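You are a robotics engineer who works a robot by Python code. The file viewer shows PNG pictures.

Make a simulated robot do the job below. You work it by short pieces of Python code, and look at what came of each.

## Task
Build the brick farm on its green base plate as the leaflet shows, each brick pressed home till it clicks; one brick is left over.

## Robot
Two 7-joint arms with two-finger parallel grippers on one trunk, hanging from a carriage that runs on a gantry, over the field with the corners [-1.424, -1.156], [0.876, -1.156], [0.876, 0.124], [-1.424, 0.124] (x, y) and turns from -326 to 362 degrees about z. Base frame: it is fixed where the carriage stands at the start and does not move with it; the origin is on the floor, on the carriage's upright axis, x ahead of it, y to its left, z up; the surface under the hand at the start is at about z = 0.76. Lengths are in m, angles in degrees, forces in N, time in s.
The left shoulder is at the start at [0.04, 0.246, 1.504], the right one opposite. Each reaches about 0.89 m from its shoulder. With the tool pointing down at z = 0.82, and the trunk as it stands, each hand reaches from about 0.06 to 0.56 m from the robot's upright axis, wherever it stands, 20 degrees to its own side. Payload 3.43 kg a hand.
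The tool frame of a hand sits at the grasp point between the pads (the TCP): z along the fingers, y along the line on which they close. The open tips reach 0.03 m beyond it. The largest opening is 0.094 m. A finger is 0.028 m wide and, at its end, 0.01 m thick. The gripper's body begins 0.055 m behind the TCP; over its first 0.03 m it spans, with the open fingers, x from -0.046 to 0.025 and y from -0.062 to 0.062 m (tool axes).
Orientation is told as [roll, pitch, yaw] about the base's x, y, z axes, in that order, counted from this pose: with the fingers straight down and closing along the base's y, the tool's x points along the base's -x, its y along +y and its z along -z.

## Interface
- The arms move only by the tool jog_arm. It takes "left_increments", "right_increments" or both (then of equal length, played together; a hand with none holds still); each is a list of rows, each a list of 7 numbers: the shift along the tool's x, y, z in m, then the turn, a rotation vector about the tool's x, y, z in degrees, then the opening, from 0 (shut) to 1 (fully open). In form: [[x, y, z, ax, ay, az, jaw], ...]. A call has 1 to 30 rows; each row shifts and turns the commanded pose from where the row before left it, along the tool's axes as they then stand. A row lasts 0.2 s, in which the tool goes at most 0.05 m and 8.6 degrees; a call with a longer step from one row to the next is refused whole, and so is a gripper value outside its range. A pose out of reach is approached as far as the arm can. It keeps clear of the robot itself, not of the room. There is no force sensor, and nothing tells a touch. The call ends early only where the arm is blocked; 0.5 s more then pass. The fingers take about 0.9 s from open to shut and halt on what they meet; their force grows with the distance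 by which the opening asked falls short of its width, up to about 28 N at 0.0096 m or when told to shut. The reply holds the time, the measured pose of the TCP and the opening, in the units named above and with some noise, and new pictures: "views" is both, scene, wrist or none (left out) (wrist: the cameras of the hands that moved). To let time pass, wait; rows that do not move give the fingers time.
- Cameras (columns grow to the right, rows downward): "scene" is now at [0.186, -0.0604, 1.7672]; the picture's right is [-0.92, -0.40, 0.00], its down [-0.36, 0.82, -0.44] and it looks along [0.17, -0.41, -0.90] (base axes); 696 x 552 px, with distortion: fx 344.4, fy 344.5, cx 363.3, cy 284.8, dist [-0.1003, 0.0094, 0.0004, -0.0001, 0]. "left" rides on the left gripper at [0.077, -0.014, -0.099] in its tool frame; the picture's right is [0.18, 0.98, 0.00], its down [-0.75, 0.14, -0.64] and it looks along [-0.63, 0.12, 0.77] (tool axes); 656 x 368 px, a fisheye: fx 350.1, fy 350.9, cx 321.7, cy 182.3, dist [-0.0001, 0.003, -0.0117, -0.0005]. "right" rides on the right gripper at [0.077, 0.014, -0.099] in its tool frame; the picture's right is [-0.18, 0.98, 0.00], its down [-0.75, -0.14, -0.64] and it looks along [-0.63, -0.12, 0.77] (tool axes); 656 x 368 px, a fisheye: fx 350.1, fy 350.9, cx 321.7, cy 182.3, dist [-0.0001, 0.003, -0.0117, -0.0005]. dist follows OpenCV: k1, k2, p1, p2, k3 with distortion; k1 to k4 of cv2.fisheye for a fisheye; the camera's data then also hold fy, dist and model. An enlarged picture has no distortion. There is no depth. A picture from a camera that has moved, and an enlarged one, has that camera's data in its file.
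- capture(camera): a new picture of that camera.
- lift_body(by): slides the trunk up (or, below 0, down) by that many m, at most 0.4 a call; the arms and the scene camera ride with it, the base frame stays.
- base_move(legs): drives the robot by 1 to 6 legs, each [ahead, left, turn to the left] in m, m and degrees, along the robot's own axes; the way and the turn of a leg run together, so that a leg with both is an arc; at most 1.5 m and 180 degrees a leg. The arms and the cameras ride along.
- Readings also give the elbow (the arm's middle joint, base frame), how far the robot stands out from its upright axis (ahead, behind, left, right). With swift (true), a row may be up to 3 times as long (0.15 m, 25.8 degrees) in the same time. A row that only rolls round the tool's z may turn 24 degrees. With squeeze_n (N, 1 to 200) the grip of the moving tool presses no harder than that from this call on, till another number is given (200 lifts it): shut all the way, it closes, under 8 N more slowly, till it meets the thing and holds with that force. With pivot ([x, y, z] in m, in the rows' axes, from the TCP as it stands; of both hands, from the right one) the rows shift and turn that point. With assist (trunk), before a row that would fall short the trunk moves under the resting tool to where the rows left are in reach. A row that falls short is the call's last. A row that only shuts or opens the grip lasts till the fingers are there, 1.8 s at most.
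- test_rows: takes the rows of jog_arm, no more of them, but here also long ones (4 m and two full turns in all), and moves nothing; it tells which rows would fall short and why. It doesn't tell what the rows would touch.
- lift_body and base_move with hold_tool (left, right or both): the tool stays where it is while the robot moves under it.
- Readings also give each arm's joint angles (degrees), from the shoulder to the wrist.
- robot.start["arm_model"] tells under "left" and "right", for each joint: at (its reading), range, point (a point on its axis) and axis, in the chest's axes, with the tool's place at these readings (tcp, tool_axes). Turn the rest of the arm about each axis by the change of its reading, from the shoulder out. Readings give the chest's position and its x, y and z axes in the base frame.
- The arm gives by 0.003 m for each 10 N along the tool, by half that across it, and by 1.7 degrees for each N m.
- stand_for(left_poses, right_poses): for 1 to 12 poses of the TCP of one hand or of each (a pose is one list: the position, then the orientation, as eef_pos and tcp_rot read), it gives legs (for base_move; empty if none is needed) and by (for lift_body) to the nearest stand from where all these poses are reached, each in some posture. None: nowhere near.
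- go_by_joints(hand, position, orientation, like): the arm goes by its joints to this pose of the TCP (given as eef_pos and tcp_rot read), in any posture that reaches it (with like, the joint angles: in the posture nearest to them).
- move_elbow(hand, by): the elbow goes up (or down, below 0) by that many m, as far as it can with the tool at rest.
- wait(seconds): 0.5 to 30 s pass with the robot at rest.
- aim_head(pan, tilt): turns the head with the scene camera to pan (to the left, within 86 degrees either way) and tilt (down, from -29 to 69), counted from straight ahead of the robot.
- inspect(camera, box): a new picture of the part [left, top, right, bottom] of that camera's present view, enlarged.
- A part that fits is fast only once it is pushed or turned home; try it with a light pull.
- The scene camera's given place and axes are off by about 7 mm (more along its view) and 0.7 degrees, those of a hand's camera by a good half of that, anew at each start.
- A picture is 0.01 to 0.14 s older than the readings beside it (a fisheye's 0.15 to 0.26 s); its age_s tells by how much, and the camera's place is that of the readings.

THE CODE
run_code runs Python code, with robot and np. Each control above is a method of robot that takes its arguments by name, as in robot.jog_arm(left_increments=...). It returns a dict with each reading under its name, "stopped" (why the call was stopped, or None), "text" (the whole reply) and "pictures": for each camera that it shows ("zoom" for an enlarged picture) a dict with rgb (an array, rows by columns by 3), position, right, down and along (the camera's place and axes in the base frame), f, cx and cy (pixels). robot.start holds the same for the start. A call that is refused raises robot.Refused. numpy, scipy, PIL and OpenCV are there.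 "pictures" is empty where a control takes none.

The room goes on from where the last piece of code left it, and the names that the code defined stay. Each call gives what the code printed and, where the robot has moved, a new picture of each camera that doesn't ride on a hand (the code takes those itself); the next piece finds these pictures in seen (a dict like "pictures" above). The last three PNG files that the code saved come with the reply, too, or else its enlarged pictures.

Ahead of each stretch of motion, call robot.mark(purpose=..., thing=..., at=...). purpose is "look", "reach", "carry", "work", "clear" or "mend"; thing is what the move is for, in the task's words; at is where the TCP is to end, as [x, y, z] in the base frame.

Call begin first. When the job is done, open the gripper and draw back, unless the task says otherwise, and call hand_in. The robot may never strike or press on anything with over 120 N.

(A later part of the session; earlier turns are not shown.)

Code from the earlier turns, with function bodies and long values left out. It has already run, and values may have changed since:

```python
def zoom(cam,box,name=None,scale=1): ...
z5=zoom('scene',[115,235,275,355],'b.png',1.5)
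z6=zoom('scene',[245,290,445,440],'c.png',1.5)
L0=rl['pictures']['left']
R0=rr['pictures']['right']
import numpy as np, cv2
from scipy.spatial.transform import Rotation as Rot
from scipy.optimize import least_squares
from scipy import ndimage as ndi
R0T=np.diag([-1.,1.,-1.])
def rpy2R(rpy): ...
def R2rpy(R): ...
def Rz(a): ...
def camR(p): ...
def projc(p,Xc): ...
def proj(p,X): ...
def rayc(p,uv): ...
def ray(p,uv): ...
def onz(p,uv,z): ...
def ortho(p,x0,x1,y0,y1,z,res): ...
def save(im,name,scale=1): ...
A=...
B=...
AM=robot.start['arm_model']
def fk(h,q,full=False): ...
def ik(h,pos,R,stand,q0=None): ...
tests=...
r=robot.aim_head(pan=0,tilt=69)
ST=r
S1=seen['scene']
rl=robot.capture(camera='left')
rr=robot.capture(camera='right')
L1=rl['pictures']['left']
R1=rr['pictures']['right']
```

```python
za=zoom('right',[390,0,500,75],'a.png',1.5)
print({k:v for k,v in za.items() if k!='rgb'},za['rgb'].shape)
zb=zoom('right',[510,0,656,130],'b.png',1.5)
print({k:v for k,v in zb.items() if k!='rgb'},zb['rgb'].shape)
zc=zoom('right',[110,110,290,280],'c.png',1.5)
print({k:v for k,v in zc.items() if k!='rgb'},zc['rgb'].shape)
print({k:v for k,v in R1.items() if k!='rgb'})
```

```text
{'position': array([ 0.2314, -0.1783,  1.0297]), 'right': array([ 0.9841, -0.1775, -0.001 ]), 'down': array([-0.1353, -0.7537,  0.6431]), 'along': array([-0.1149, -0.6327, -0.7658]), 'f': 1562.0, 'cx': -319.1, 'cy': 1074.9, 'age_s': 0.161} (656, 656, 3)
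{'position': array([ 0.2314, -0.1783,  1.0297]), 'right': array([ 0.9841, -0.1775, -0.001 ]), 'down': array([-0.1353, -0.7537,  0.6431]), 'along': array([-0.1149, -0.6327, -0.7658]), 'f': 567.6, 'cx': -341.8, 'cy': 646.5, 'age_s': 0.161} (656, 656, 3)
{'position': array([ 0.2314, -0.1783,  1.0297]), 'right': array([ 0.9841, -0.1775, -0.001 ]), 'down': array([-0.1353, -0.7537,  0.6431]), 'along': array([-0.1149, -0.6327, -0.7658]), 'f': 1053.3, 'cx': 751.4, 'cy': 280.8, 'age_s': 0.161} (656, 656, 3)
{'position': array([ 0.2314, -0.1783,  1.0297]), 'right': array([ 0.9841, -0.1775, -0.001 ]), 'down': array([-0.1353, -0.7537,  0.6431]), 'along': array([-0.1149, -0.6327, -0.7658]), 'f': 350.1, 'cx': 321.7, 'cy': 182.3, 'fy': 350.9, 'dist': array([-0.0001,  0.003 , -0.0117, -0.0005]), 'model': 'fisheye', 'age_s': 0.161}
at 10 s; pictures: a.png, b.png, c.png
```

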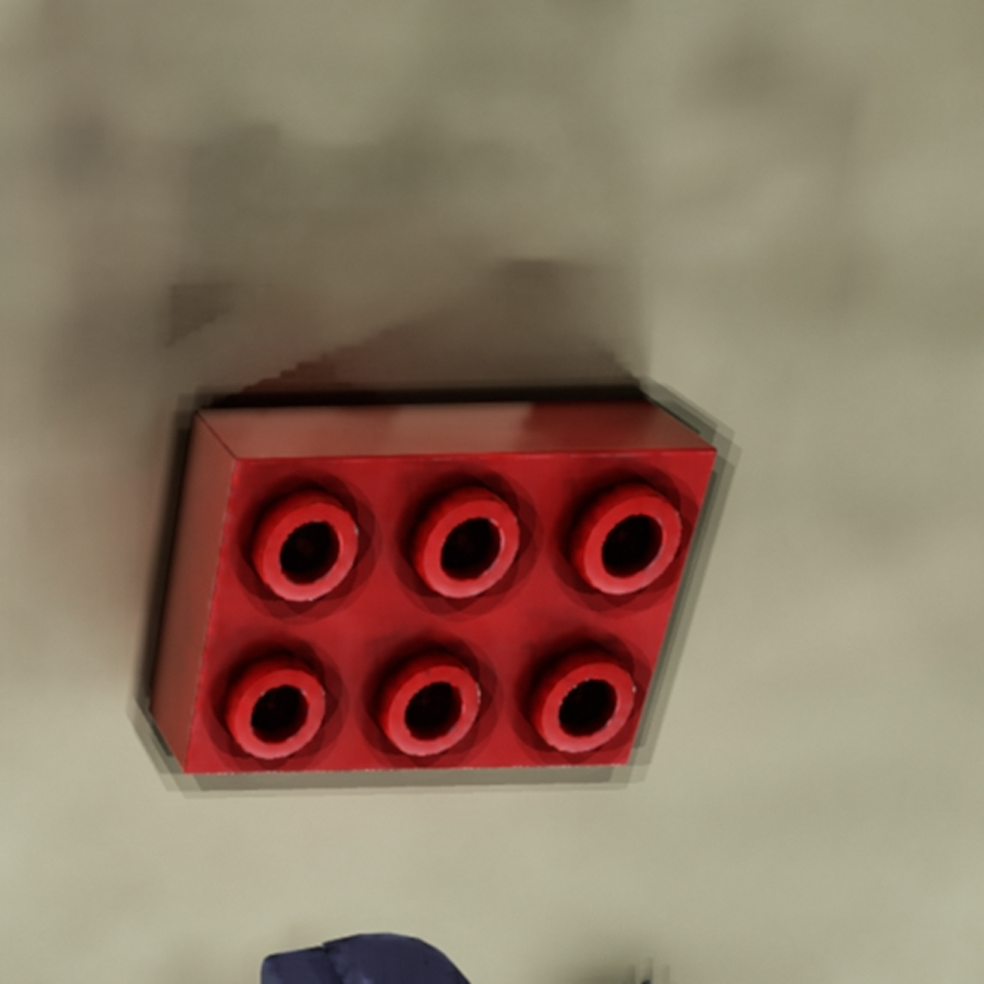

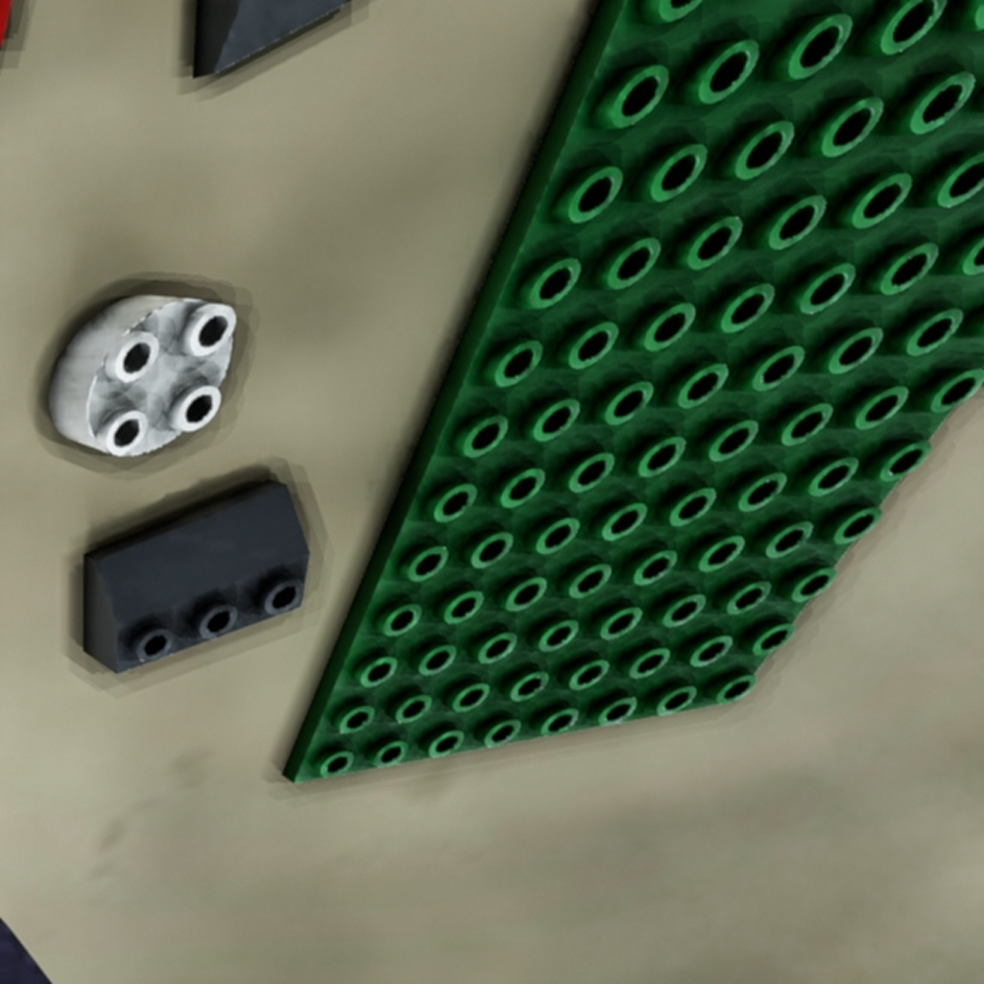

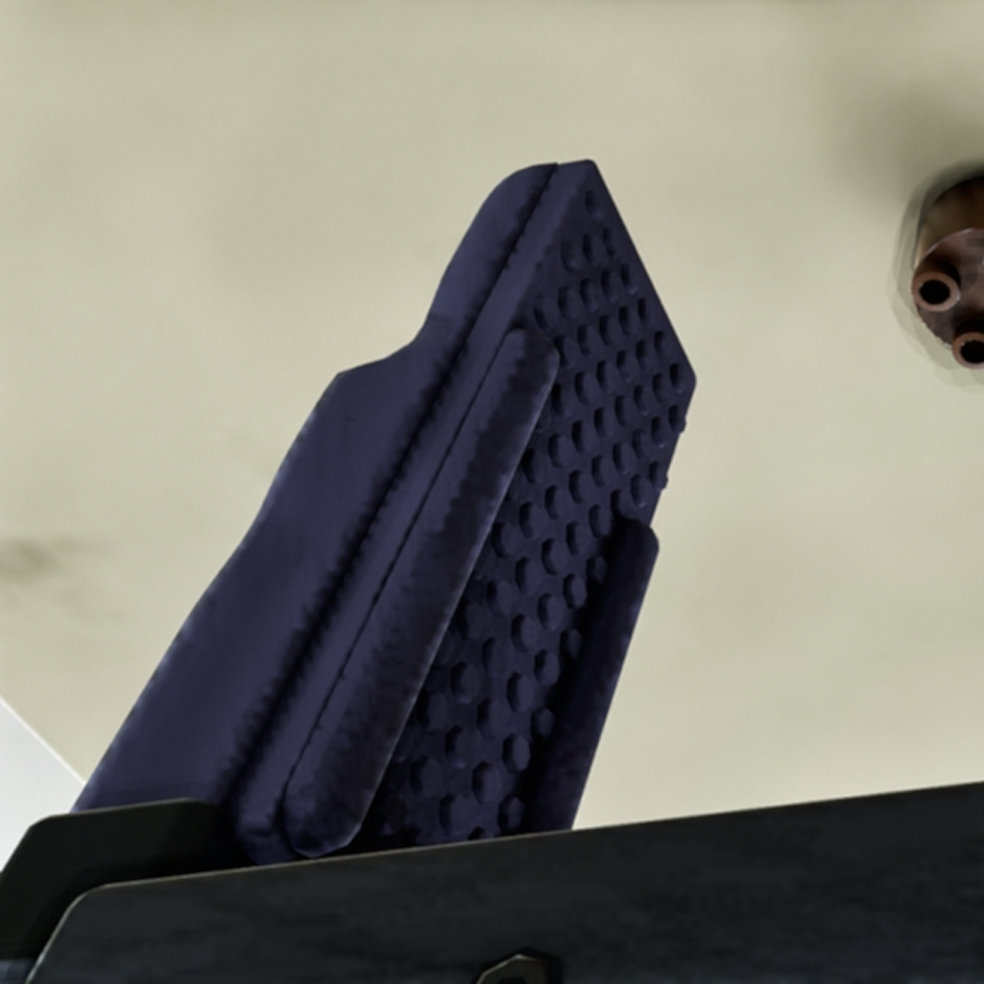

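```python
lib2 = r'''
PITCH=0.016; RIN=0.003; ROUT=0.0047
def gray(p):
    if '_g' not in p: p['_g']=p['rgb'].astype(np.float32).max(2)*0.5+p['rgb'].astype(np.float32).mean(2)*0.5
    return p['_g']
def samp(p,X,img=None):
    uv=proj(p,X).astype(np.float32); g=gray(p) if img is None else img
    H,W=g.shape[:2]; ok=(uv[...,0]>1)&(uv[...,0]<W-2)&(uv[...,1]>1)&(uv[...,1]<H-2)
    return cv2.remap(g,uv[...,0],uv[...,1],cv2.INTER_CUBIC,borderMode=cv2.BORDER_REPLICATE),ok
def ringT(res):
    n=int(round(0.0043/res)); a=np.arange(-n,n+1)*res; r=np.hypot(*np.meshgrid(a,a))
    t=np.where(r<RIN-0.0002,-1.0,0)+np.where((r>RIN+0.0002)&(r<0.0043),1.0,0)
    t[t>0]/=(t>0).sum(); t[t<0]/=(t<0).sum(); return t.astype(np.float32),n
def ringmap(p,C,R,half,res=0.0003):
    a=np.arange(-int(half/res),int(half/res)+1)*res; U,V=np.meshgrid(a,a)
    g,ok=samp(p,C+U[...,None]*R[:,0]+V[...,None]*R[:,1]); t,n=ringT(res)
    m=cv2.filter2D(np.log(np.maximum(g,0)+12),-1,t,borderType=cv2.BORDER_REPLICATE); m[~ok]=0
    return m,a
def find_stud(p,C,R,search=0.003):
    """returns dict(uv, X, rad, rms, frac, score) or None; C stud top centre, R object axes"""
    uv=proj(p,C); H,W=p['rgb'].shape[:2]
    if not(0<uv[0]<W and 0<uv[1]<H): return None
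    m,a=ringmap(p,C,R,search+0.005,0.00025)
    m[np.hypot(*np.meshgrid(a,a))>search]=-9
    iy,ix=np.unravel_index(m.argmax(),m.shape); sc=m[iy,ix]; c=np.array([a[ix],a[iy]])
    th=np.arange(48)*2*np.pi/48; D=np.c_[np.cos(th),np.sin(th)]; rs=np.arange(0.0018,0.0042,0.00004)
    for it in range(2):
        P=c+D[:,None,:]*rs[None,:,None]
        g,ok=samp(p,C+P[...,:1]*R[:,0]+P[...,1:]*R[:,1])
        if not ok.all(): return None
        d=ndi.gaussian_filter1d(g,3.5,axis=1,order=1,mode='nearest')
        k=d.argmax(1); st=d.max(1)
        # centroid of the gradient peak
        w=np.clip(d-0.5*st[:,None],0,None)*(np.abs(np.arange(len(rs))[None]-k[:,None])<16)
        re=(w*rs).sum(1)/(w.sum(1)+1e-9)
        good=(st>0.25*np.median(st))&(k>2)&(k<len(rs)-3)
        if good.sum()<20: return None
        A=np.c_[D,np.ones(48)]; ww=good*1.0
        for _ in range(6):
            x=np.linalg.lstsq(A*ww[:,None],re*ww,rcond=None)[0]; e=re-A@x
            ww=good/np.sqrt(1+(e/0.00012)**2)**2
        c=c+x[:2]
    inl=good&(np.abs(e)<0.00025); X=C+c[0]*R[:,0]+c[1]*R[:,1]
    return dict(uv=proj(p,X),X=X,rad=x[2],rms=np.sqrt((e[inl]**2).mean()) if inl.any() else 1,frac=inl.mean(),score=sc,off=c)
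def grid(nx,ny): return np.array([[(i-(nx-1)/2)*PITCH,(j-(ny-1)/2)*PITCH] for j in range(ny) for i in range(nx)])
STUDS={'base':grid(8,12),'23':grid(3,2),'22':grid(2,2),'round':grid(2,2),'p22':grid(2,2),'p36':grid(3,6),'slope':grid(3,1)+[0,PITCH/2]}
SIZE={'base':(8,12),'23':(3,2),'22':(2,2),'round':(2,2),'p22':(2,2),'p36':(3,6),'slope':(3,2)}
def coarse(p,kind,C,yaws,search=0.012):
    """search x,y,yaw of a piece whose stud tops lie at the height C[2]"""
    S=STUDS[kind]; ext=np.abs(np.linalg.norm(S,axis=1)).max(); res=0.0004
    m,a=ringmap(p,np.array(C,float),np.eye(3),ext+search+0.006,res); m=np.clip(m,-0.3,1.5)
    n=int(search/res); c0=len(a)//2; best=(-1e9,)
    for yw in yaws:
        Q=np.round(S@Rz(yw)[:2,:2].T/res).astype(int); acc=0
        for q in Q: acc=acc+m[c0+q[1]-n:c0+q[1]+n+1,c0+q[0]-n:c0+q[0]+n+1]
        iy,ix=np.unravel_index(acc.argmax(),acc.shape)
        if acc[iy,ix]>best[0]: best=(acc[iy,ix],C[0]+(ix-n)*res,C[1]+(iy-n)*res,yw)
    return best[0]/len(S),np.array([best[1],best[2],C[2]]),best[3]
def detect(p,kind,C,R,search=0.002,minfrac=0.7,minscore=0.25,idx=None):
    out=[]
    for k,s in enumerate(STUDS[kind]):
        if idx is not None and k not in idx: continue
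        o=find_stud(p,C+s[0]*R[:,0]+s[1]*R[:,1],R,search)
        if o and o['frac']>minfrac and o['score']>minscore and 0.0024<o['rad']<0.0036: o['k']=k; out.append(o)
    return out
def box_for(p,X,pad=4,minsize=0):
    uv=proj(p,X).reshape(-1,2); H,W=p['rgb'].shape[:2]
    lo=uv.min(0)-pad; hi=uv.max(0)+pad; c=(lo+hi)/2; s=np.maximum(hi-lo,minsize)/2
    lo=np.maximum(c-s,0); hi=np.minimum(c+s,[W,H])
    return [int(lo[0]),int(lo[1]),int(np.ceil(hi[0])),int(np.ceil(hi[1]))]
'''
open('lib2.py','w').write(lib2); exec(lib2)
sc,C,yw=coarse(za,'23',[0.314,-0.269,0.784],np.arange(-90,90,2))
print(sc,C,yw)
d=detect(za,'23',C,Rz(yw))
for o in d: print(o['k'],o['X'].round(5),round(o['rad']*1e3,3),round(o['rms']*1e3,3),round(o['frac'],2),round(o['score'],2))
sc,C,yw=coarse(zb,'base',[0.54,-0.266,0.77],np.arange(-2,6,0.5),0.007)
print(sc,C,yw)
d=detect(zb,'base',C,Rz(yw),0.004)
print(len(d),np.median([o['rad'] for o in d]))
for o in d[::6]: print(o['k'],o['X'].round(5),round(o['rad']*1e3,3),round(o['rms']*1e3,3),round(o['frac'],2),round(o['score'],2))
```

```text
1.5 [ 0.31   -0.2702  0.784 ] -10
0 [ 0.29327 -0.27563  0.784  ] 2.926 0.052 1.0 1.82
1 [ 0.30896 -0.27813  0.784  ] 2.927 0.061 1.0 1.76
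2 [ 0.32462 -0.28062  0.784  ] 2.908 0.047 1.0 1.89
3 [ 0.29579 -0.26     0.784  ] 2.912 0.051 1.0 1.84
4 [ 0.31147 -0.26247  0.784  ] 2.899 0.05 1.0 1.83
5 [ 0.32716 -0.26496  0.784  ] 2.896 0.047 1.0 1.87
1.1343707 [ 0.5368 -0.2652  0.77  ] 2.5
73 0.002836937753446305
0 [ 0.48468 -0.35504  0.77   ] 2.783 0.097 0.96 1.6
6 [ 0.57989 -0.35017  0.77   ] 2.793 0.102 0.98 1.62
12 [ 0.54755 -0.33597  0.77   ] 2.853 0.121 0.96 1.61
18 [ 0.51511 -0.3219   0.77   ] 2.781 0.089 0.96 1.61
24 [ 0.48266 -0.30775  0.77   ] 2.799 0.089 1.0 1.64
30 [ 0.57807 -0.30286  0.77   ] 2.797 0.061 0.92 1.63
36 [ 0.54571 -0.28864  0.77   ] 2.831 0.07 0.98 1.71
42 [ 0.51324 -0.27436  0.77   ] 2.822 0.076 1.0 1.76
49 [ 0.49668 -0.25936  0.77   ] 2.838 0.092 0.96 1.76
56 [ 0.48003 -0.24422  0.77   ] 2.82 0.08 0.94 1.71
64 [ 0.47943 -0.22835  0.77   ] 2.881 0.073 0.94 1.77
73 [ 0.4947  -0.21157  0.77   ] 2.854 0.079 1.0 1.79
82 [ 0.51002 -0.19484  0.77   ] 2.886 0.069 1.0 1.8
at 10 s; pictures: none, as the robot has not moved
```

```python
KIND={'base':'base','o22':'22','g_a':'round','sl_a':'slope','g_b':'round','rp':'p22','r_a':'23','o23':'23','lime':'22','w_a':'round','blue23':'23','w22':'22','r_b':'23','sl_b':'slope','w_b':'round','wp':'p36','r_c':'23','r_d':'23','r_e':'23','sl_c':'slope','sl_d':'slope','brown':'round','bluer':'round'}
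OBJ={}
def yawrange(k): return {'23':np.arange(-90,90,2),'p36':np.arange(-90,90,1),'slope':np.arange(-180,180,3),'base':np.arange(-2,6,.5)}.get(k,np.arange(-45,45,2))
for D_,zp in((A,z5),(B,z6)):
    for n,v in D_.items():
        k=KIND[n]; zt=0.774 if k in('p22','p36') else 0.784
        C=onz(zp,np.array(v)/1.5,zt)
        if k=='slope':
            up=1 if n in('sl_c','sl_d') else -1
            C=C-[0,up*0.008,0]; yr=np.arange(-45,45,2)+(0 if up>0 else 180)
        else: yr=yawrange(k)
        sc,C,yw=coarse(zp,k,C,yr,0.008)
        OBJ[n]=dict(C=C,yaw=float(yw)); print(n,round(sc,2),C.round(4),yw)
sc,C,yw=coarse(z6,'base',[0.54,-0.266,0.77],yawrange('base'),0.007); OBJ['base']=dict(C=C,yaw=float(yw)); print(sc,C,yw)
def studs3(n):
    o=OBJ[n]; S=STUDS[KIND[n]]; return o['C']+np.c_[S,np.zeros(len(S))]@Rz(o['yaw']).T
VIEWS=[]  # dict(cam,pose id,pic,obs=[(name,k,uv)])
def observe(pic,cam,pid,names,search=0.008,minfrac=0.7):
    obs=[]
    for n in names:
        o=OBJ[n]; uv=proj(pic,studs3(n)); H,W=pic['rgb'].shape[:2]
        if not((uv[:,0]>0)&(uv[:,0]<W)&(uv[:,1]>0)&(uv[:,1]<H)).any(): continue
        sc,C,yw=coarse(pic,KIND[n],o['C'],o['yaw']+np.arange(-3,3.1,1),search)
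        d=detect(pic,KIND[n],C,Rz(yw),0.0025,minfrac)
        if len(d)>=min(3,len(STUDS[KIND[n]])): obs+=[(n,x['k'],x['uv']) for x in d]
    VIEWS.append(dict(cam=cam,pid=pid,pic=pic,obs=obs))
    from collections import Counter
    print(cam,pid,dict(Counter(o[0] for o in obs)))
allN=list(OBJ)
observe(z5,'scene','s0',allN); observe(z6,'scene','s0',allN)
for b in ([140,300,240,415],[230,295,335,415],[345,310,455,420],[430,300,530,420]):
    observe(zoom('scene',b),'scene','s1',allN,0.012)
observe(za,'right','r1',allN); observe(zb,'right','r1',allN)
for b in ([290,0,400,70],[80,0,170,70],[255,110,335,190],[370,85,500,190]):
    observe(zoom('right',b),'right','r1',allN)
for b in ([270,0,430,100],[90,15,195,100],[190,0,280,40],[460,100,560,175],[500,0,640,105]):
    observe(zoom('left',b),'left','l1',allN)
observe(L0,'left','l0',allN,minfrac=0.6); observe(R0,'right','r0',allN,minfrac=0.6)
```

```text
o22 1.47 [ 1.15  -0.281  0.784] -31
g_a 1.5 [ 1.085  -0.2588  0.784 ] -45
sl_a 1.43 [ 1.0023 -0.3513  0.784 ] 157
g_b 1.48 [ 0.8042 -0.3945  0.784 ] 35
rp 1.0 [ 0.7279 -0.382   0.774 ] 37
r_a 1.19 [ 1.0248 -0.1992  0.784 ] -70
o23 1.25 [ 0.8749 -0.226   0.784 ] -16
lime 1.5 [ 0.7948 -0.2298  0.784 ] -43
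w_a 1.19 [ 0.7689 -0.2973  0.784 ] -11
blue23 1.07 [ 0.9492 -0.159   0.784 ] 4
w22 1.03 [ 0.8336 -0.1636  0.784 ] 13
r_b 1.1 [ 0.7107 -0.212   0.784 ] -26
sl_b 1.31 [ 0.4216 -0.2843  0.784 ] 193
w_b 1.02 [ 0.3915 -0.2296  0.784 ] 7
wp 0.81 [ 0.3156 -0.3659  0.774 ] -64
r_c 0.86 [ 0.3143 -0.2689  0.784 ] -10
r_d 0.88 [ 0.2415 -0.2385  0.784 ] 20
r_e 1.0 [ 0.3197 -0.1592  0.784 ] -6
sl_c 1.2 [ 0.4119 -0.155   0.784 ] 13
sl_d 1.37 [ 0.1957 -0.1818  0.784 ] -5
brown 1.25 [ 0.1769 -0.3472  0.784 ] 13
bluer 1.1 [ 0.0653 -0.1942  0.784 ] -5
1.1658683 [ 0.5408 -0.266   0.77  ] 2.5
scene s0 {'o22': 4, 'g_a': 4, 'sl_a': 3, 'g_b': 4, 'rp': 4, 'r_a': 6, 'o23': 6, 'lime': 4, 'w_a': 4, 'blue23': 6, 'w22': 4, 'r_b': 6, 'base': 25}
scene s0 {'sl_b': 3, 'w_b': 3, 'wp': 18, 'r_c': 6, 'r_d': 6, 'r_e': 6, 'sl_c': 3, 'sl_d': 3, 'brown': 3, 'bluer': 4, 'base': 94}
scene s1 {'o22': 4, 'g_a': 4, 'sl_a': 3, 'r_a': 6, 'o23': 6, 'blue23': 6}
scene s1 {'g_b': 4, 'rp': 4, 'o23': 6, 'lime': 4, 'w_a': 4, 'blue23': 6, 'w22': 4, 'base': 3}
scene s1 {'w_b': 4, 'wp': 15, 'r_c': 4, 'r_e': 4, 'sl_c': 3, 'base': 27}
scene s1 {'w_b': 4, 'wp': 18, 'r_c': 6, 'r_d': 6, 'r_e': 6, 'sl_c': 3, 'sl_d': 3, 'brown': 4}
right r1 {'r_c': 6}
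right r1 {'sl_b': 3, 'w_b': 4, 'base': 73}
right r1 {'r_d': 6}
right r1 {'bluer': 4}
right r1 {'brown': 4}
right r1 {'wp': 7}
left l1 {'base': 55}
left l1 {'wp': 18}
left l1 {'sl_b': 3}
left l1 {'g_b': 4, 'rp': 4}
left l1 {'o23': 6, 'lime': 4, 'w_a': 4, 'w22': 4, 'r_b': 6}
left l0 {'base': 10}
right r0 {'base': 4}
at 10 s; pictures: 032_zoom.png, 033_zoom.png, 034_zoom.png
```

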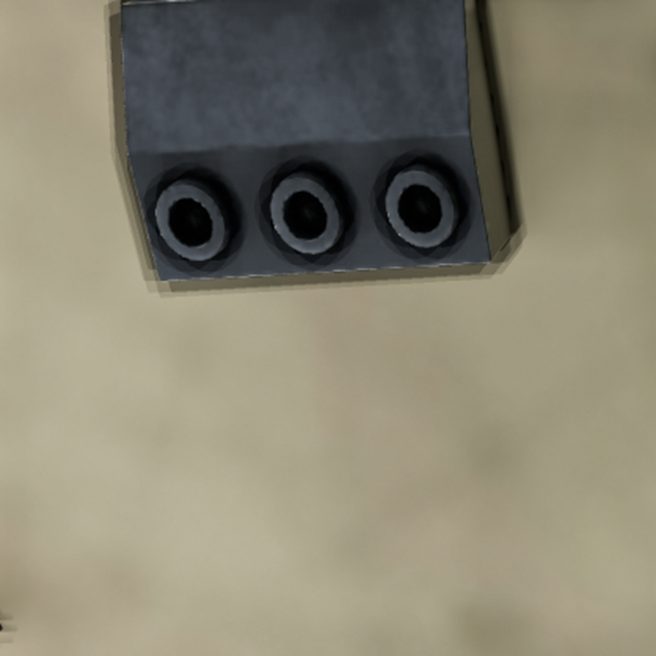

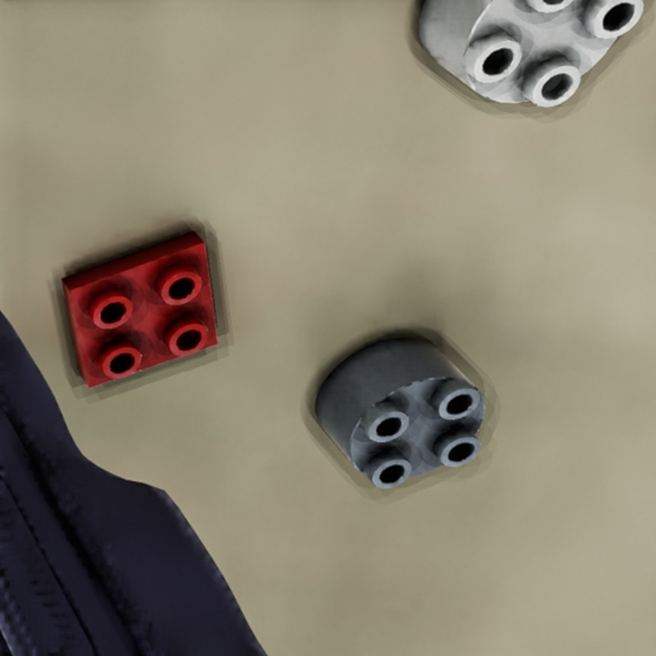

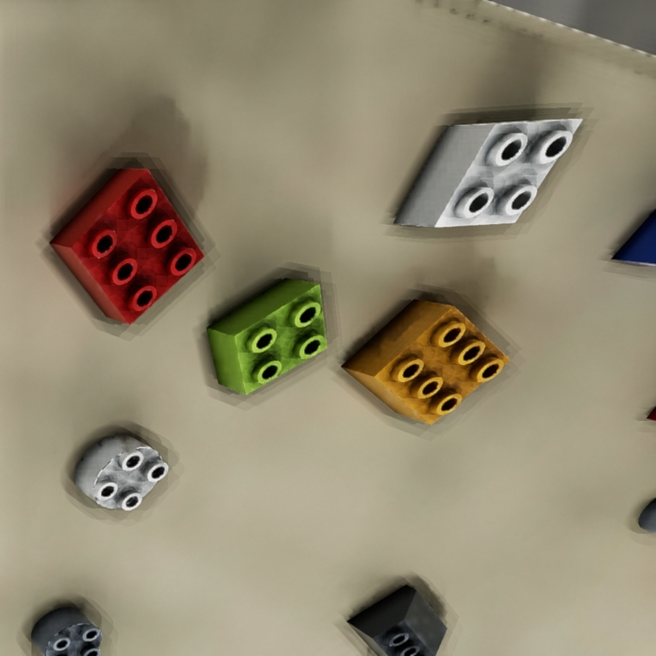

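```python
def observe_low(pic,cam,pid,names,search=0.008):
    obs=[]
    for n in names:
        o=OBJ[n]; k=KIND[n]
        sc,C,yw=coarse(pic,k,o['C'],o['yaw']+np.arange(-1,1.1,.5),search); R=Rz(yw)
        for i,s_ in enumerate(STUDS[k]):
            X=C+s_[0]*R[:,0]+s_[1]*R[:,1]; uv=proj(pic,X)
            if not(5<uv[0]<650 and 5<uv[1]<360): continue
            px=pic['rgb'][int(uv[1])-5:int(uv[1])+6,int(uv[0])-5:int(uv[0])+6].astype(int)
            if k=='base' and (px[...,2]>px[...,1]+4).mean()>0.08: continue
            m,a=ringmap(pic,X,R,0.008,0.00015); m[np.hypot(*np.meshgrid(a,a))>0.0025]=-9
            iy,ix=np.unravel_index(m.argmax(),m.shape)
            if m.max()>0.3 and np.hypot(a[ix],a[iy])<0.0022: obs.append((n,i,proj(pic,X+a[ix]*R[:,0]+a[iy]*R[:,1])))
        print(n,sc,C,yw,len(obs))
    VIEWS.append(dict(cam=cam,pid=pid,pic=pic,obs=obs,sig=0.6))
VIEWS=[v for v in VIEWS if v['pid'] not in('l0','r0')]
observe_low(L0,'left','l0',['base'],0.007); observe_low(R0,'right','r0',['base','wp','w_b','sl_b','sl_c'],0.007)
def zclass(n): return {'base':0,'p22':1,'p36':1}.get(KIND[n.split('#')[0]],2)
CAL={'scene':np.zeros(6),'left':np.zeros(6),'right':np.zeros(6)}
ZT=np.array([0.77,0.774,0.784]); SCALE=1.0
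def corr(p,d):
    q=dict(p); R=camR(p); q['position']=p['position']+R@d[:3]; R2=R@Rot.from_rotvec(d[3:]).as_matrix()
    q['right'],q['down'],q['along']=R2.T; return q
def bundle(views,extra=None,fixscale=False,verbose=True):
    global ZT,SCALE
    names=sorted({o[0] for v in views for o in v['obs']}); pids=sorted({v['pid'] for v in views}); cams=['scene','left','right']
    ni={n:i for i,n in enumerate(names)}
    x0=np.r_[np.concatenate([CAL[c] for c in cams]),ZT,SCALE,np.zeros(6*len(pids)),np.concatenate([[*OBJ[n]['C'][:2],np.radians(OBJ[n]['yaw'])] for n in names])]
    pre=[]
    for v in views:
        if not v['obs']: continue
        I=np.array([ni[o[0]] for o in v['obs']]); S=np.array([STUDS[KIND[o[0].split('#')[0]]][o[1]] for o in v['obs']]); Z=np.array([zclass(o[0]) for o in v['obs']])
        pre.append((v,I,S,Z,np.array([o[2] for o in v['obs']]),camR(v['pic'])))
    o0=22+6*len(pids)
    def f(x,split=False):
        res=[]; O=x[o0:].reshape(-1,3)
        for v,I,S,Z,uv,R in pre:
            d=x[6*cams.index(v['cam']):][:6]; e=x[22+6*pids.index(v['pid']):][:6]
            c,s_=np.cos(O[I,2]),np.sin(O[I,2]); Sx=S*x[21]
            X=np.c_[O[I,0]+c*Sx[:,0]-s_*Sx[:,1],O[I,1]+s_*Sx[:,0]+c*Sx[:,1],x[18:21][Z]]
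            Xc=(X-v['pic']['position']-R@(d[:3]+e[:3]))@(R@Rot.from_rotvec(d[3:]+e[3:]).as_matrix())
            res.append(((projc(v['pic'],Xc)-uv)/v.get('sig',0.5)).ravel())
        if split: return res
        for i,c in enumerate(cams):
            sg=[.005,.005,.008]+[np.radians(.5)]*3 if c=='scene' else [.003,.003,.004]+[np.radians(.3)]*3
            res.append(x[6*i:6*i+6]/sg)
        for i,p_ in enumerate(pids):
            sg=[.001]*3+[np.radians(.12)]*3 if p_[0]=='s' else [.0004]*3+[np.radians(.06)]*3
            res.append(x[22+6*i:28+6*i]/sg)
        res.append([(x[21]-1)/(1e-5 if fixscale else 0.02)])
        if extra: res.append(extra(x))
        return np.concatenate(res)
    s=least_squares(f,x0,loss='soft_l1',f_scale=2.0,x_scale='jac'); x=s.x
    sd=np.sqrt(np.diag(np.linalg.pinv(s.jac.T@s.jac,rcond=1e-16)))
    for i,c in enumerate(cams):
        CAL[c]=x[6*i:6*i+6]
        if verbose: print(c,(x[6*i:6*i+3]*1e3).round(2),np.degrees(x[6*i+3:6*i+6]).round(3),'+-',(sd[6*i:6*i+3]*1e3).round(2),np.degrees(sd[6*i+3:6*i+6]).round(3))
    ZT=x[18:21]; SCALE=x[21]
    if verbose:
        print('z',ZT.round(5),sd[18:21].round(5),'scale',SCALE,sd[21])
        for i,p_ in enumerate(pids): print(p_,(x[22+6*i:25+6*i]*1e3).round(2),np.degrees(x[25+6*i:28+6*i]).round(3))
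        print([ (v[0]['pid'],round(float(np.sqrt((r_**2).mean())*v[0].get('sig',.5)),2)) for v,r_ in zip(pre,f(x,True))])
    for n in names:
        o=x[o0+3*ni[n]:][:3]; OBJ[n]=dict(C=np.array([o[0],o[1],ZT[zclass(n)]]),yaw=float(np.degrees(o[2])))
    return s
s=bundle(VIEWS)
for n in OBJ: print(n,OBJ[n]['C'].round(4),round(OBJ[n]['yaw'],1))
```

```text
base 0.1698307 [ 0.5368 -0.2636  0.77  ] 2.5 21
base 0.1051419 [ 0.5352 -0.2672  0.77  ] 3.0 6
wp 0.082808465 [ 0.31201479 -0.37032682  0.774     ] -63.5 8
w_b 0.3525809 [ 0.38668442 -0.23236311  0.784     ] 7.0 10
sl_b 0.3635281 [ 0.41756441 -0.28709358  0.784     ] 193.0 13
sl_c 0.634913 [ 0.40668324 -0.15740881  0.784     ] 13.5 16
scene [ 5.28  0.01 -2.59] [ 0.103 -0.156 -0.309] +- [1.27 1.53 3.4 ] [0.101 0.115 0.176]
left [-1.47  1.36  2.22] [ 0.169 -0.269 -0.135] +- [0.8  1.66 1.93] [0.071 0.122 0.139]
right [ 0.49 -1.6  -1.33] [-0.523  0.011  0.195] +- [0.7  1.64 1.93] [0.063 0.123 0.14 ]
z [0.77105 0.77116 0.78387] [0.00276 0.00276 0.00274] scale 0.9975788285532777 0.0038514686637088394
l0 [ 0.01  0.15 -0.06] [-0.027 -0.009 -0.02 ]
l1 [-0.04 -0.13  0.08] [ 0.034 -0.001  0.015]
r0 [-0.05 -0.11  0.05] [ 0.004 -0.022  0.001]
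r1 [ 0.05  0.08 -0.06] [-0.02   0.022  0.006]
s0 [ 0.08 -0.27 -0.08] [-0.021 -0.009 -0.01 ]
s1 [0.11 0.27 0.04] [ 0.027  0.    -0.007]
[('s0', 0.1), ('s0', 0.12), ('s1', 0.1), ('s1', 0.1), ('s1', 0.1), ('s1', 0.1), ('r1', 0.1), ('r1', 0.11), ('r1', 0.12), ('r1', 0.1), ('r1', 0.07), ('r1', 0.05), ('l1', 0.13), ('l1', 0.09), ('l1', 0.13), ('l1', 0.08), ('l1', 0.09), ('l0', 0.19), ('r0', 0.32)]
o22 [ 1.15   -0.2782  0.7839] -30.4
g_a [ 1.085  -0.2562  0.7839] -43.6
sl_a [ 1.0027 -0.35    0.7839] 156.4
g_b [ 0.8037 -0.3938  0.7839] 36.4
rp [ 0.7287 -0.383   0.7712] 35.9
r_a [ 1.0238 -0.1969  0.7839] -69.9
o23 [ 0.8737 -0.2245  0.7839] -15.6
lime [ 0.7935 -0.2291  0.7839] -40.0
w_a [ 0.7678 -0.2969  0.7839] -8.9
blue23 [ 0.9477 -0.157   0.7839] 3.9
w22 [ 0.8318 -0.1626  0.7839] 13.9
r_b [ 0.7088 -0.2115  0.7839] -25.6
sl_b [ 0.4189 -0.286   0.7839] 194.0
w_b [ 0.3883 -0.2312  0.7839] 8.0
wp [ 0.3135 -0.3695  0.7712] -63.8
r_c [ 0.3115 -0.2714  0.7839] -9.2
r_d [ 0.2383 -0.2413  0.7839] 19.6
r_e [ 0.316  -0.1613  0.7839] -6.2
sl_c [ 0.4088 -0.1565  0.7839] 14.6
sl_d [ 0.1921 -0.1846  0.7839] -4.5
brown [ 0.1741 -0.3505  0.7839] 14.7
bluer [ 0.0611 -0.1978  0.7839] -5.9
base [ 0.538  -0.2666  0.7711] 2.8
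at 10 s; pictures: none, as the robot has not moved
```

```python
def nominal_mount(h):
    p=robot.start
    sg=1 if h=='right' else -1
    return np.array([0.077,0.014*sg,-0.099])
# mount estimate from camera data and readings
MOUNT={}
for h,pics,rs in(('left',[L0,L1],[robot.start,ST]),('right',[R0,R1],[robot.start,ST])):
    for p_,r_ in zip(pics,rs):
        Rt=rpy2R(r_[h+'_tcp_rot']); print(h,(Rt.T@(p_['position']-r_[h+'_eef_pos'])).round(4),(Rt.T@camR(p_)).T.round(4).tolist())
def tipview(h,w,base,tag):
    Rt=rpy2R(ST[h+'_tcp_rot']); P=np.array(ST[h+'_eef_pos']); ims=[]; zs=[]
    for sy in(-1,1):
        X=P+np.array([[.014,sy*w/2,.03],[-.014,sy*w/2,.03]])@Rt.T
        z=zoom(h,box_for(base,X,8,80)); uv=proj(corr(z,CAL[h]),X); im=z['rgb'].copy()
        im=(255*(im/255.)**0.6).astype(np.uint8)
        for u in uv: cv2.drawMarker(im,(int(round(u[0])),int(round(u[1]))),(255,255,0),cv2.MARKER_CROSS,12,1)
        print(h,sy,im.shape,z['f'],uv.round(1)); ims.append(im); zs.append(z)
    H=max(i.shape[0] for i in ims)
    save(np.hstack([np.pad(i,((0,H-i.shape[0]),(0,0),(0,0))) for i in ims]),tag); return zs
TR=tipview('right',0.0939,R1,'a.png'); TL=tipview('left',0.0936,L1,'b.png')
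```

```text
left [ 0.0775 -0.0153 -0.0973] [[0.1849, 0.9828, -0.0023], [-0.7531, 0.1402, -0.6428], [-0.6314, 0.1206, 0.7661]]
left [ 0.0767 -0.0152 -0.1   ] [[0.1836, 0.983, 0.0001], [-0.753, 0.1407, -0.6428], [-0.6319, 0.1179, 0.766]]
right [ 0.078   0.0158 -0.1008] [[-0.1841, 0.9829, 0.0007], [-0.7542, -0.1408, -0.6413], [-0.6303, -0.1186, 0.7673]]
right [ 0.0777  0.0145 -0.0995] [[-0.1844, 0.9829, -0.0007], [-0.7528, -0.1417, -0.6428], [-0.6319, -0.118, 0.766]]
right -1 (656, 656, 3) 2447.2 [[258.5 163.1]
 [423.9 518.6]]
right 1 (656, 656, 3) 2411.0 [[294.3 147.3]
 [288.2 554.5]]
left -1 (656, 656, 3) 2418.9 [[370.7 105.8]
 [374.4 532.2]]
left 1 (656, 656, 3) 2447.2 [[443.4 137.5]
 [270.5 509.7]]
at 10 s; pictures: a.png, b.png
```

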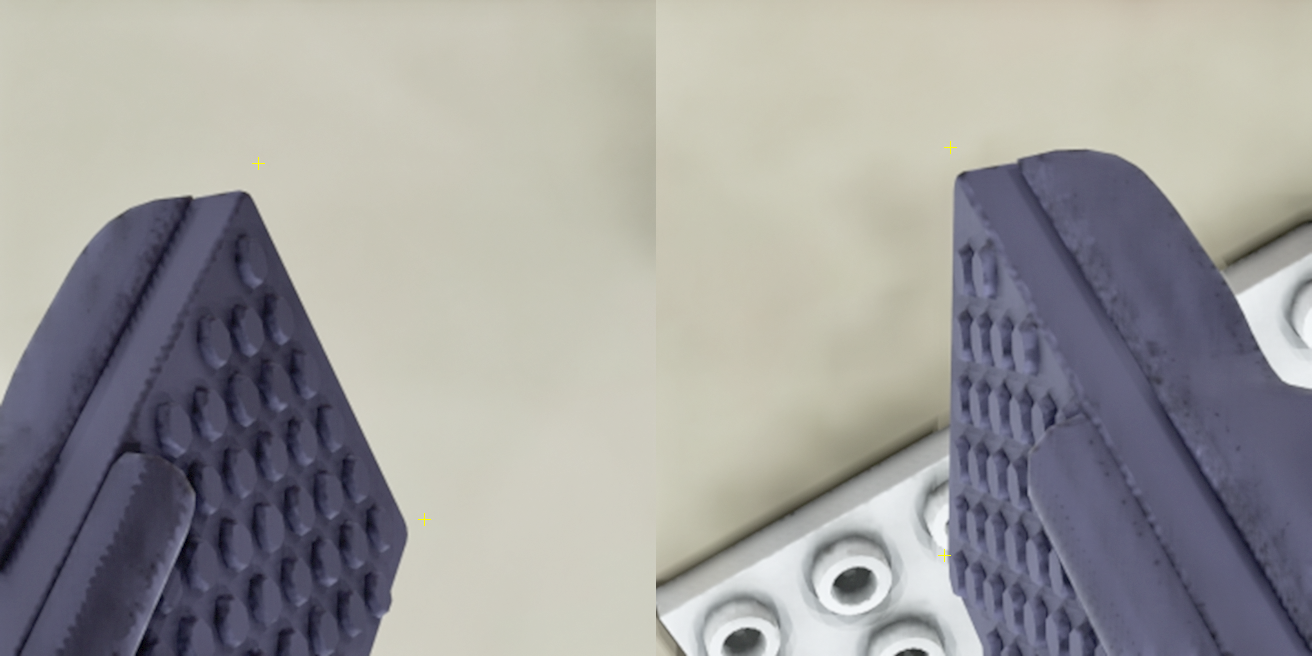

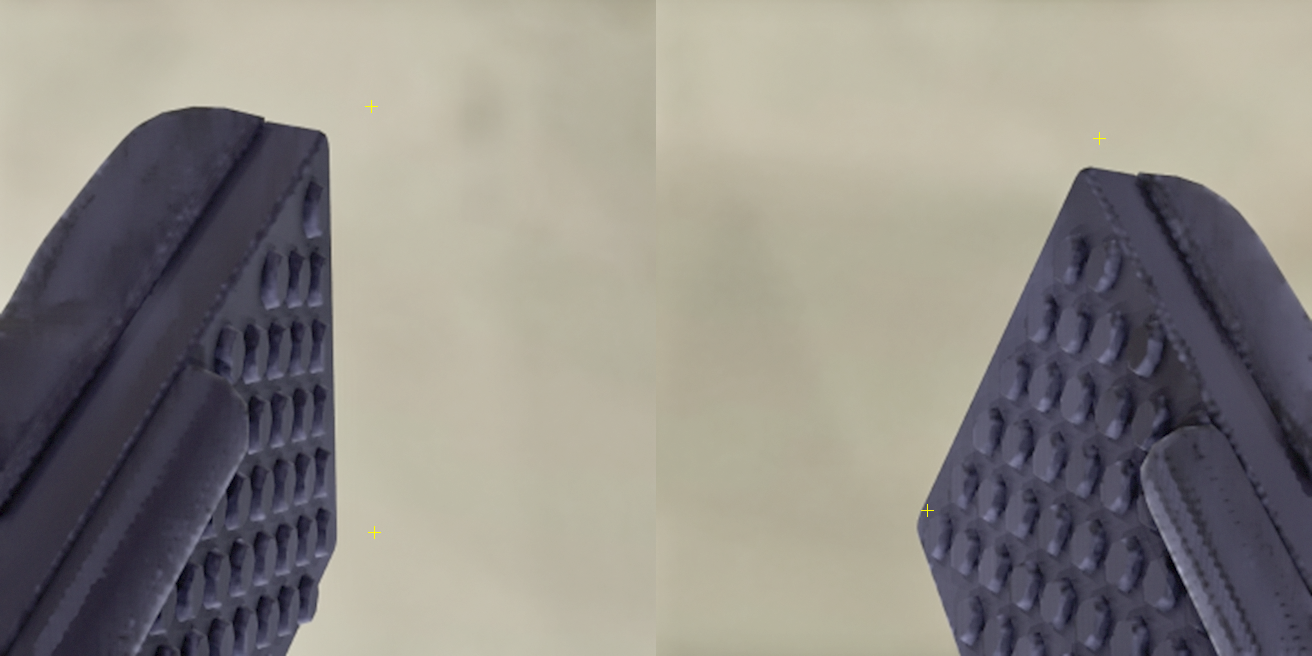

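```python
def mount(h):
    sg=1 if h=='right' else -1; a=np.radians(10.6)*sg; t=np.radians(40)
    right=np.array([-np.sin(a),np.cos(a),0]); along=np.array([-np.sin(t)*np.cos(a),-np.sin(t)*np.sin(a),np.cos(t)])
    return np.array([0.0773,0.0145*sg,-0.0993]),np.stack([right,np.cross(along,right),along],1)
def tool_of(p,h):
    t,M=mount(h); R=camR(p)@M.T; return p['position']-R@t,R
def light(p): return {k:v for k,v in p.items() if k not in('rgb','_g')}
TIPS=[('right',light(TR[0]),0.0939,-1,1,(246,190),2),('right',light(TR[0]),0.0939,-1,-1,(408,529),3),('right',light(TR[1]),0.0939,1,1,(300,173),2),
('left',light(TL[0]),0.0936,-1,1,(328,131),2),('left',light(TL[0]),0.0936,-1,-1,(336,545),5),('left',light(TL[1]),0.0936,1,1,(429,166),2),('left',light(TL[1]),0.0936,1,-1,(261,524),3)]
FG=np.array([0.0135,0.001,0.03])
def tipres(x,g):
    res=[]
    for h,p,w,sy,sx,uv,sg in TIPS:
        d=x[6:12] if h=='left' else x[12:18]; t,M=mount(h)
        Xc=(np.array([sx*g[0],sy*(w/2+g[1]),g[2]])-t-M@d[:3])@(M@Rot.from_rotvec(d[3:]).as_matrix())
        res.append((projc(p,Xc)-uv)/sg)
    res.append((g-[0.0138,0.001,0.03])/[0.001,0.0007,0.0004]); return np.concatenate(res)
def extra(x):
    global FG
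    g=FG.copy()
    for _ in range(2):
        r0=tipres(x,g); J=np.stack([(tipres(x,g+1e-5*e)-r0)/1e-5 for e in np.eye(3)],1); g=g-np.linalg.lstsq(J,r0,rcond=None)[0]
    extra.g=g; return tipres(x,g)
for v in VIEWS:
    if 'sig' not in v: v['sig']=0.25
s=bundle(VIEWS,extra,fixscale=True); print(extra(s.x).round(1),extra.g); FG=extra.g
for n in ('r_c','r_d','r_e','r_b','base'): print(n,OBJ[n]['C'].round(4),round(OBJ[n]['yaw'],1))
print(tool_of(R1,'right')[0],R2rpy(tool_of(R1,'right')[1]),tool_of(L1,'left')[0],R2rpy(tool_of(L1,'left')[1]))
```

```text
scene [ 4.5   0.4  -2.96] [ 0.104 -0.133 -0.255] +- [0.89 0.91 1.1 ] [0.09  0.09  0.101]
left [-0.67  0.75  3.47] [ 0.16  -0.31  -0.112] +- [0.18 0.33 0.8 ] [0.062 0.062 0.056]
right [ 0.84 -3.02 -0.71] [-0.548 -0.026  0.237] +- [0.19 0.32 0.82] [0.055 0.066 0.058]
z [0.76891 0.76901 0.78174] [0.0008  0.0008  0.00079] scale 0.9999999695895744 9.999847165248881e-06
l0 [-0.03  0.21 -0.06] [-0.037 -0.018 -0.027]
l1 [-0.02 -0.32 -0.15] [ 0.053 -0.001  0.037]
r0 [-0.16  0.12  0.2 ] [-0.033 -0.047  0.006]
r1 [-0.2   0.08  0.11] [0.003 0.02  0.011]
s0 [ 0.35 -0.34 -0.26] [-0.034 -0.006 -0.009]
s1 [-0.18  0.36  0.21] [ 0.04  -0.002 -0.005]
[('s0', 0.1), ('s0', 0.12), ('s1', 0.1), ('s1', 0.1), ('s1', 0.1), ('s1', 0.1), ('r1', 0.1), ('r1', 0.11), ('r1', 0.12), ('r1', 0.1), ('r1', 0.07), ('r1', 0.04), ('l1', 0.13), ('l1', 0.09), ('l1', 0.13), ('l1', 0.08), ('l1', 0.09), ('l0', 0.19), ('r0', 0.32)]
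[ 0.  -0.1 -0.1  0.6  0.3 -0.4  0.1  0.4  0.2 -0.4 -0.4 -0.2  0.4 -0.1
 -0.4 -0.9 -0.1] [0.01342987 0.00033889 0.02996852]
r_c [ 0.3118 -0.2712  0.7817] -9.2
r_d [ 0.2384 -0.2409  0.7817] 19.6
r_e [ 0.3165 -0.1608  0.7817] -6.2
r_b [ 0.7101 -0.2116  0.7817] -25.7
base [ 0.5388 -0.2666  0.7689] 2.7
[ 0.21730226 -0.25571418  0.93043103] [-6.03480490e-02 -1.16351942e-02 -8.96246469e+01] [ 0.51100094 -0.29480462  1.01350021] [-7.19153137e-03 -1.50408084e-03 -8.96192344e+01]
at 10 s; pictures: none, as the robot has not moved
```

```python
def fit_free(pic,kind,C,R,d,dof='xyzw',up=None):
    """pose fit of a piece to its stud observations; dof 'xyzw' keeps it level with R, 'full' frees all"""
    S=np.array([STUDS[kind][o['k']] for o in d]); S=np.c_[S,np.zeros(len(S))]; uv=np.array([o['uv'] for o in d])
    def pose(x):
        if dof=='full': return C+x[:3]*1e-3,R@Rot.from_rotvec(np.radians(x[3:6])).as_matrix()
        if dof=='xyw': return C+R@np.r_[x[:2],0]*1e-3,R@Rz(x[2])
        return C+x[:3]*1e-3,R@Rz(x[3])
    def f(x):
        c,r=pose(x); return (proj(pic,c+S@r.T)-uv).ravel()
    s=least_squares(f,np.zeros({'full':6,'xyw':3,'xyzw':4}[dof]),loss='soft_l1',f_scale=0.4)
    c,r=pose(s.x); return c,r,float(np.sqrt((s.fun**2).mean()))
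zq=corr(za,CAL['right']); o=OBJ['r_c']
d=detect(zq,'23',o['C'],Rz(o['yaw'])); c,r_,e=fit_free(zq,'23',o['C'],Rz(o['yaw']),d); print(c,R2rpy(r_@R0T),e)
c2,r2,e=fit_free(zq,'23',o['C'],Rz(o['yaw']),d,'full'); print(c2,R2rpy(r2@R0T),e)
pts=np.array([(235,458),(716,448),(629,763),(186,773),(199,409),(651,398),(150,712)])/1.5-0.17
sg=np.array([(-1,1,0),(1,1,0),(1,-1,0),(-1,-1,0),(-1,1,1),(1,1,1),(-1,-1,1)])
def f(x):
    X=np.c_[sg[:,0]*x[0],sg[:,1]*x[1],-x[2]-sg[:,2]*x[3]]*1e-3
    return (proj(zq,c+X@r_.T)-pts).ravel()
s_=least_squares(f,[24,16,4,19]); print(s_.x,s_.fun.round(1))
```

```text
[ 0.3119056  -0.27107629  0.78185149] [ 0.          0.         -9.24128089] 0.0748811121996351
[ 0.31194372 -0.27112145  0.78173351] [-0.23388575 -0.05728878 -9.24543693] 0.03949279413617635
[23.67528739 15.76885475  4.2800049  18.19992149] [ 0.5  0.5  0.2 -0.1 -2.5  1.4 -1.4  0.9 -2.4  1.2 -1.5  1.7 -0.5  1.2]
at 10 s; pictures: none, as the robot has not moved
```

```python
lib3 = r'''
HS=0.0044; WMAX=0.0939
HEIGHT={'base':0.0064,'p22':0.0064,'p36':0.0064,'23':0.0192,'22':0.0192,'round':0.0192,'slope':0.0192}
def Rtool(yaw): return rpy2R([0,0,yaw])
def smooth_path(pts,rad):
    pts=[np.array(p,float) for p in pts]; out=[pts[0]]
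    for a,b,c in zip(pts[:-2],pts[1:-1],pts[2:]):
        la,lc=np.linalg.norm(a-b),np.linalg.norm(c-b)
        if la<1e-6 or lc<1e-6: continue
        ra=min(rad,la*(0.5 if a is not pts[0] else 0.6)); rc=min(rad,lc*(0.5 if c is not pts[-1] else 0.6))
        p0=b+(a-b)/la*ra; p2=b+(c-b)/lc*rc
        for t in np.linspace(0,1,14): out.append((1-t)**2*p0+2*t*(1-t)*b+t*t*p2)
    out.append(pts[-1]); out=np.array(out)
    return out,np.r_[0,np.cumsum(np.linalg.norm(np.diff(out,axis=0),axis=1))]
def ease(n,k=0.3):
    t=(np.arange(n)+.5)/n; v=np.minimum(1,np.minimum(t,1-t)/k+0.12); return np.cumsum(v)/v.sum()
def plan(h,pts,R1=None,jaw=None,step=0.042,rad=0.05,turn=(0.0,1.0),jawspan=(0.0,0.8),n=None,start=None):
    P0,Rs,j0=start or CMD[h]; R1=Rs if R1 is None else R1; jaw=j0 if jaw is None else jaw
    C,s=smooth_path([P0]+list(pts),rad); rv=Rot.from_matrix(Rs.T@R1).as_rotvec(); ang=np.degrees(np.linalg.norm(rv))
    for m in ([n] if n else range(1,61)):
        u=ease(m); w=np.clip((u-turn[0])/(turn[1]-turn[0]),0,1)
        if np.diff(np.r_[0,u]).max()*s[-1]<=step and np.diff(np.r_[0,w]).max()*ang<=8.3: break
    jw=np.clip((u-jawspan[0])/(jawspan[1]-jawspan[0]),0,1)
    return [(np.array([np.interp(ui*s[-1],s,C[:,k]) for k in range(3)]),Rs@Rot.from_rotvec(rv*wi).as_matrix(),j0+(jaw-j0)*ji) for ui,wi,ji in zip(u,w,jw)]
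def to_rows(h,poses):
    P,R,j=CMD[h]; rows=[]
    for P1,R1,j1 in poses:
        rows.append([float(v) for v in (*(R.T@(P1-P)),*np.degrees(Rot.from_matrix(R.T@R1).as_rotvec()),np.clip(j1,0,1))]); P,R=P1,R1
    return rows
LOG=[]; PIC={}
def run(quiet=False,**kw):
    """run(left=poses,right=poses); returns the last reply"""
    global LAST
    opt={k:kw.pop(k) for k in list(kw) if k not in('left','right')}
    n=max(len(v) for v in kw.values()); kw={h:list(v)+[v[-1]]*(n-len(v)) for h,v in kw.items()}
    for a in range(0,n,30):
        part={h:v[a:a+30] for h,v in kw.items()}
        r=robot.jog_arm(**{h+'_increments':to_rows(h,v) for h,v in part.items()},views='wrist',**opt)
        LAST=r
        for h,v in part.items():
            CMD[h]=v[-1]; PIC[h]=r['pictures'][h]; P,R=tool_of(PIC[h],h)
            LOG.append((h,r['time_s'],CMD[h],P,R,np.array(r[h+'_eef_pos']),r[h+'_tcp_rot'],r[h+'_width']))
            if not quiet: print(f"{h} t={r['time_s']} tcp={P.round(4)} dev_mm={((P-CMD[h][0])*1e3).round(2)} rot_dev={np.degrees(Rot.from_matrix(R@CMD[h][1].T).as_rotvec()).round(2)} read-cam={((np.array(r[h+'_eef_pos'])-P)*1e3).round(1)} w={r[h+'_width']} q={np.round(r[h+'_joint angles']).astype(int).tolist()}")
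        if r['stopped']:
            print('STOPPED',r['stopped']); print(r['text']); raise RuntimeError('stopped')
    return r
def rect(c,yaw,hx,hy): return np.array(c[:2])+np.array([[hx,hy],[-hx,hy],[-hx,-hy],[hx,-hy]])@Rz(yaw)[:2,:2].T
def foot(n):
    o=OBJ[n]; k=KIND[n]
    if k=='round': a=np.arange(16)*np.pi/8; return o['C'][:2]+0.016*np.c_[np.cos(a),np.sin(a)]
    return rect(o['C'],o['yaw'],SIZE[k][0]*0.008,SIZE[k][1]*0.008)
def pdist(A,B):
    a=(A*1e3).astype(np.float32); b=(B*1e3).astype(np.float32)
    return min([-cv2.pointPolygonTest(b,tuple(map(float,p)),True) for p in a]+[-cv2.pointPolygonTest(a,tuple(map(float,p)),True) for p in b])
def clearance(n,yaw,w,gone=()):
    c=OBJ[n]['C']; out=[]
    for sy in(-1,1):
        F=rect(c+Rz(yaw)@[0,sy*(w/2+0.008),0],yaw,0.014,0.008)
        out+=[(round(pdist(F,foot(m)),1),m) for m in OBJ if m!=n and m not in gone]
    return min(out)
'''
open('lib3.py','w').write(lib3); exec(lib3)
CMD={'left':(*tool_of(L1,'left'),1.0),'right':(*tool_of(R1,'right'),1.0)}
for n in OBJ:
    if n=='base': continue
    k=KIND[n]; w=(0.048 if k in('23','slope','p36') else 0.032)+0.016
    ys=[OBJ[n]['yaw']-90+a for a in ((0,) if k in('23','slope','p36') else (0,90))]
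    ys=[(y+180)%180-180 for y in ys]
    print(n,[(round(y),clearance(n,y,w)) for y in ys])
```

```text
o22 [(-120, (11.5, 'g_a')), (-30, (38.4, 'g_a'))]
g_a [(-134, (9.2, 'o22')), (-44, (29.2, 'o22'))]
sl_a [(-114, (89.2, 'g_a'))]
g_b [(-54, (23.2, 'rp')), (-144, (24.2, 'rp'))]
rp [(-54, (25.8, 'g_b')), (-144, (26.6, 'g_b'))]
r_a [(-160, (21.3, 'g_a'))]
o23 [(-106, (8.1, 'lime'))]
lime [(-130, (17.1, 'o23')), (-40, (13.4, 'w22'))]
w_a [(-99, (35.4, 'lime')), (-9, (11.2, 'lime'))]
blue23 [(-86, (13.0, 'r_a'))]
w22 [(-76, (21.5, 'lime')), (-166, (4.6, 'o23'))]
r_b [(-116, (16.7, 'lime'))]
sl_b [(-76, (6.4, 'base'))]
w_b [(-82, (15.8, 'r_c')), (-172, (3.5, 'sl_b'))]
wp [(-154, (33.4, 'r_c'))]
r_c [(-99, (1.7, 'r_d'))]
r_d [(-70, (13.5, 'r_c'))]
r_e [(-96, (17.3, 'sl_c'))]
sl_c [(-75, (18.0, 'r_e'))]
sl_d [(-95, (20.7, 'r_d'))]
brown [(-75, (46.5, 'wp')), (-165, (62.1, 'r_d'))]
bluer [(-96, (65.5, 'sl_d')), (-6, (90.9, 'sl_d'))]
at 10 s; pictures: none, as the robot has not moved
```

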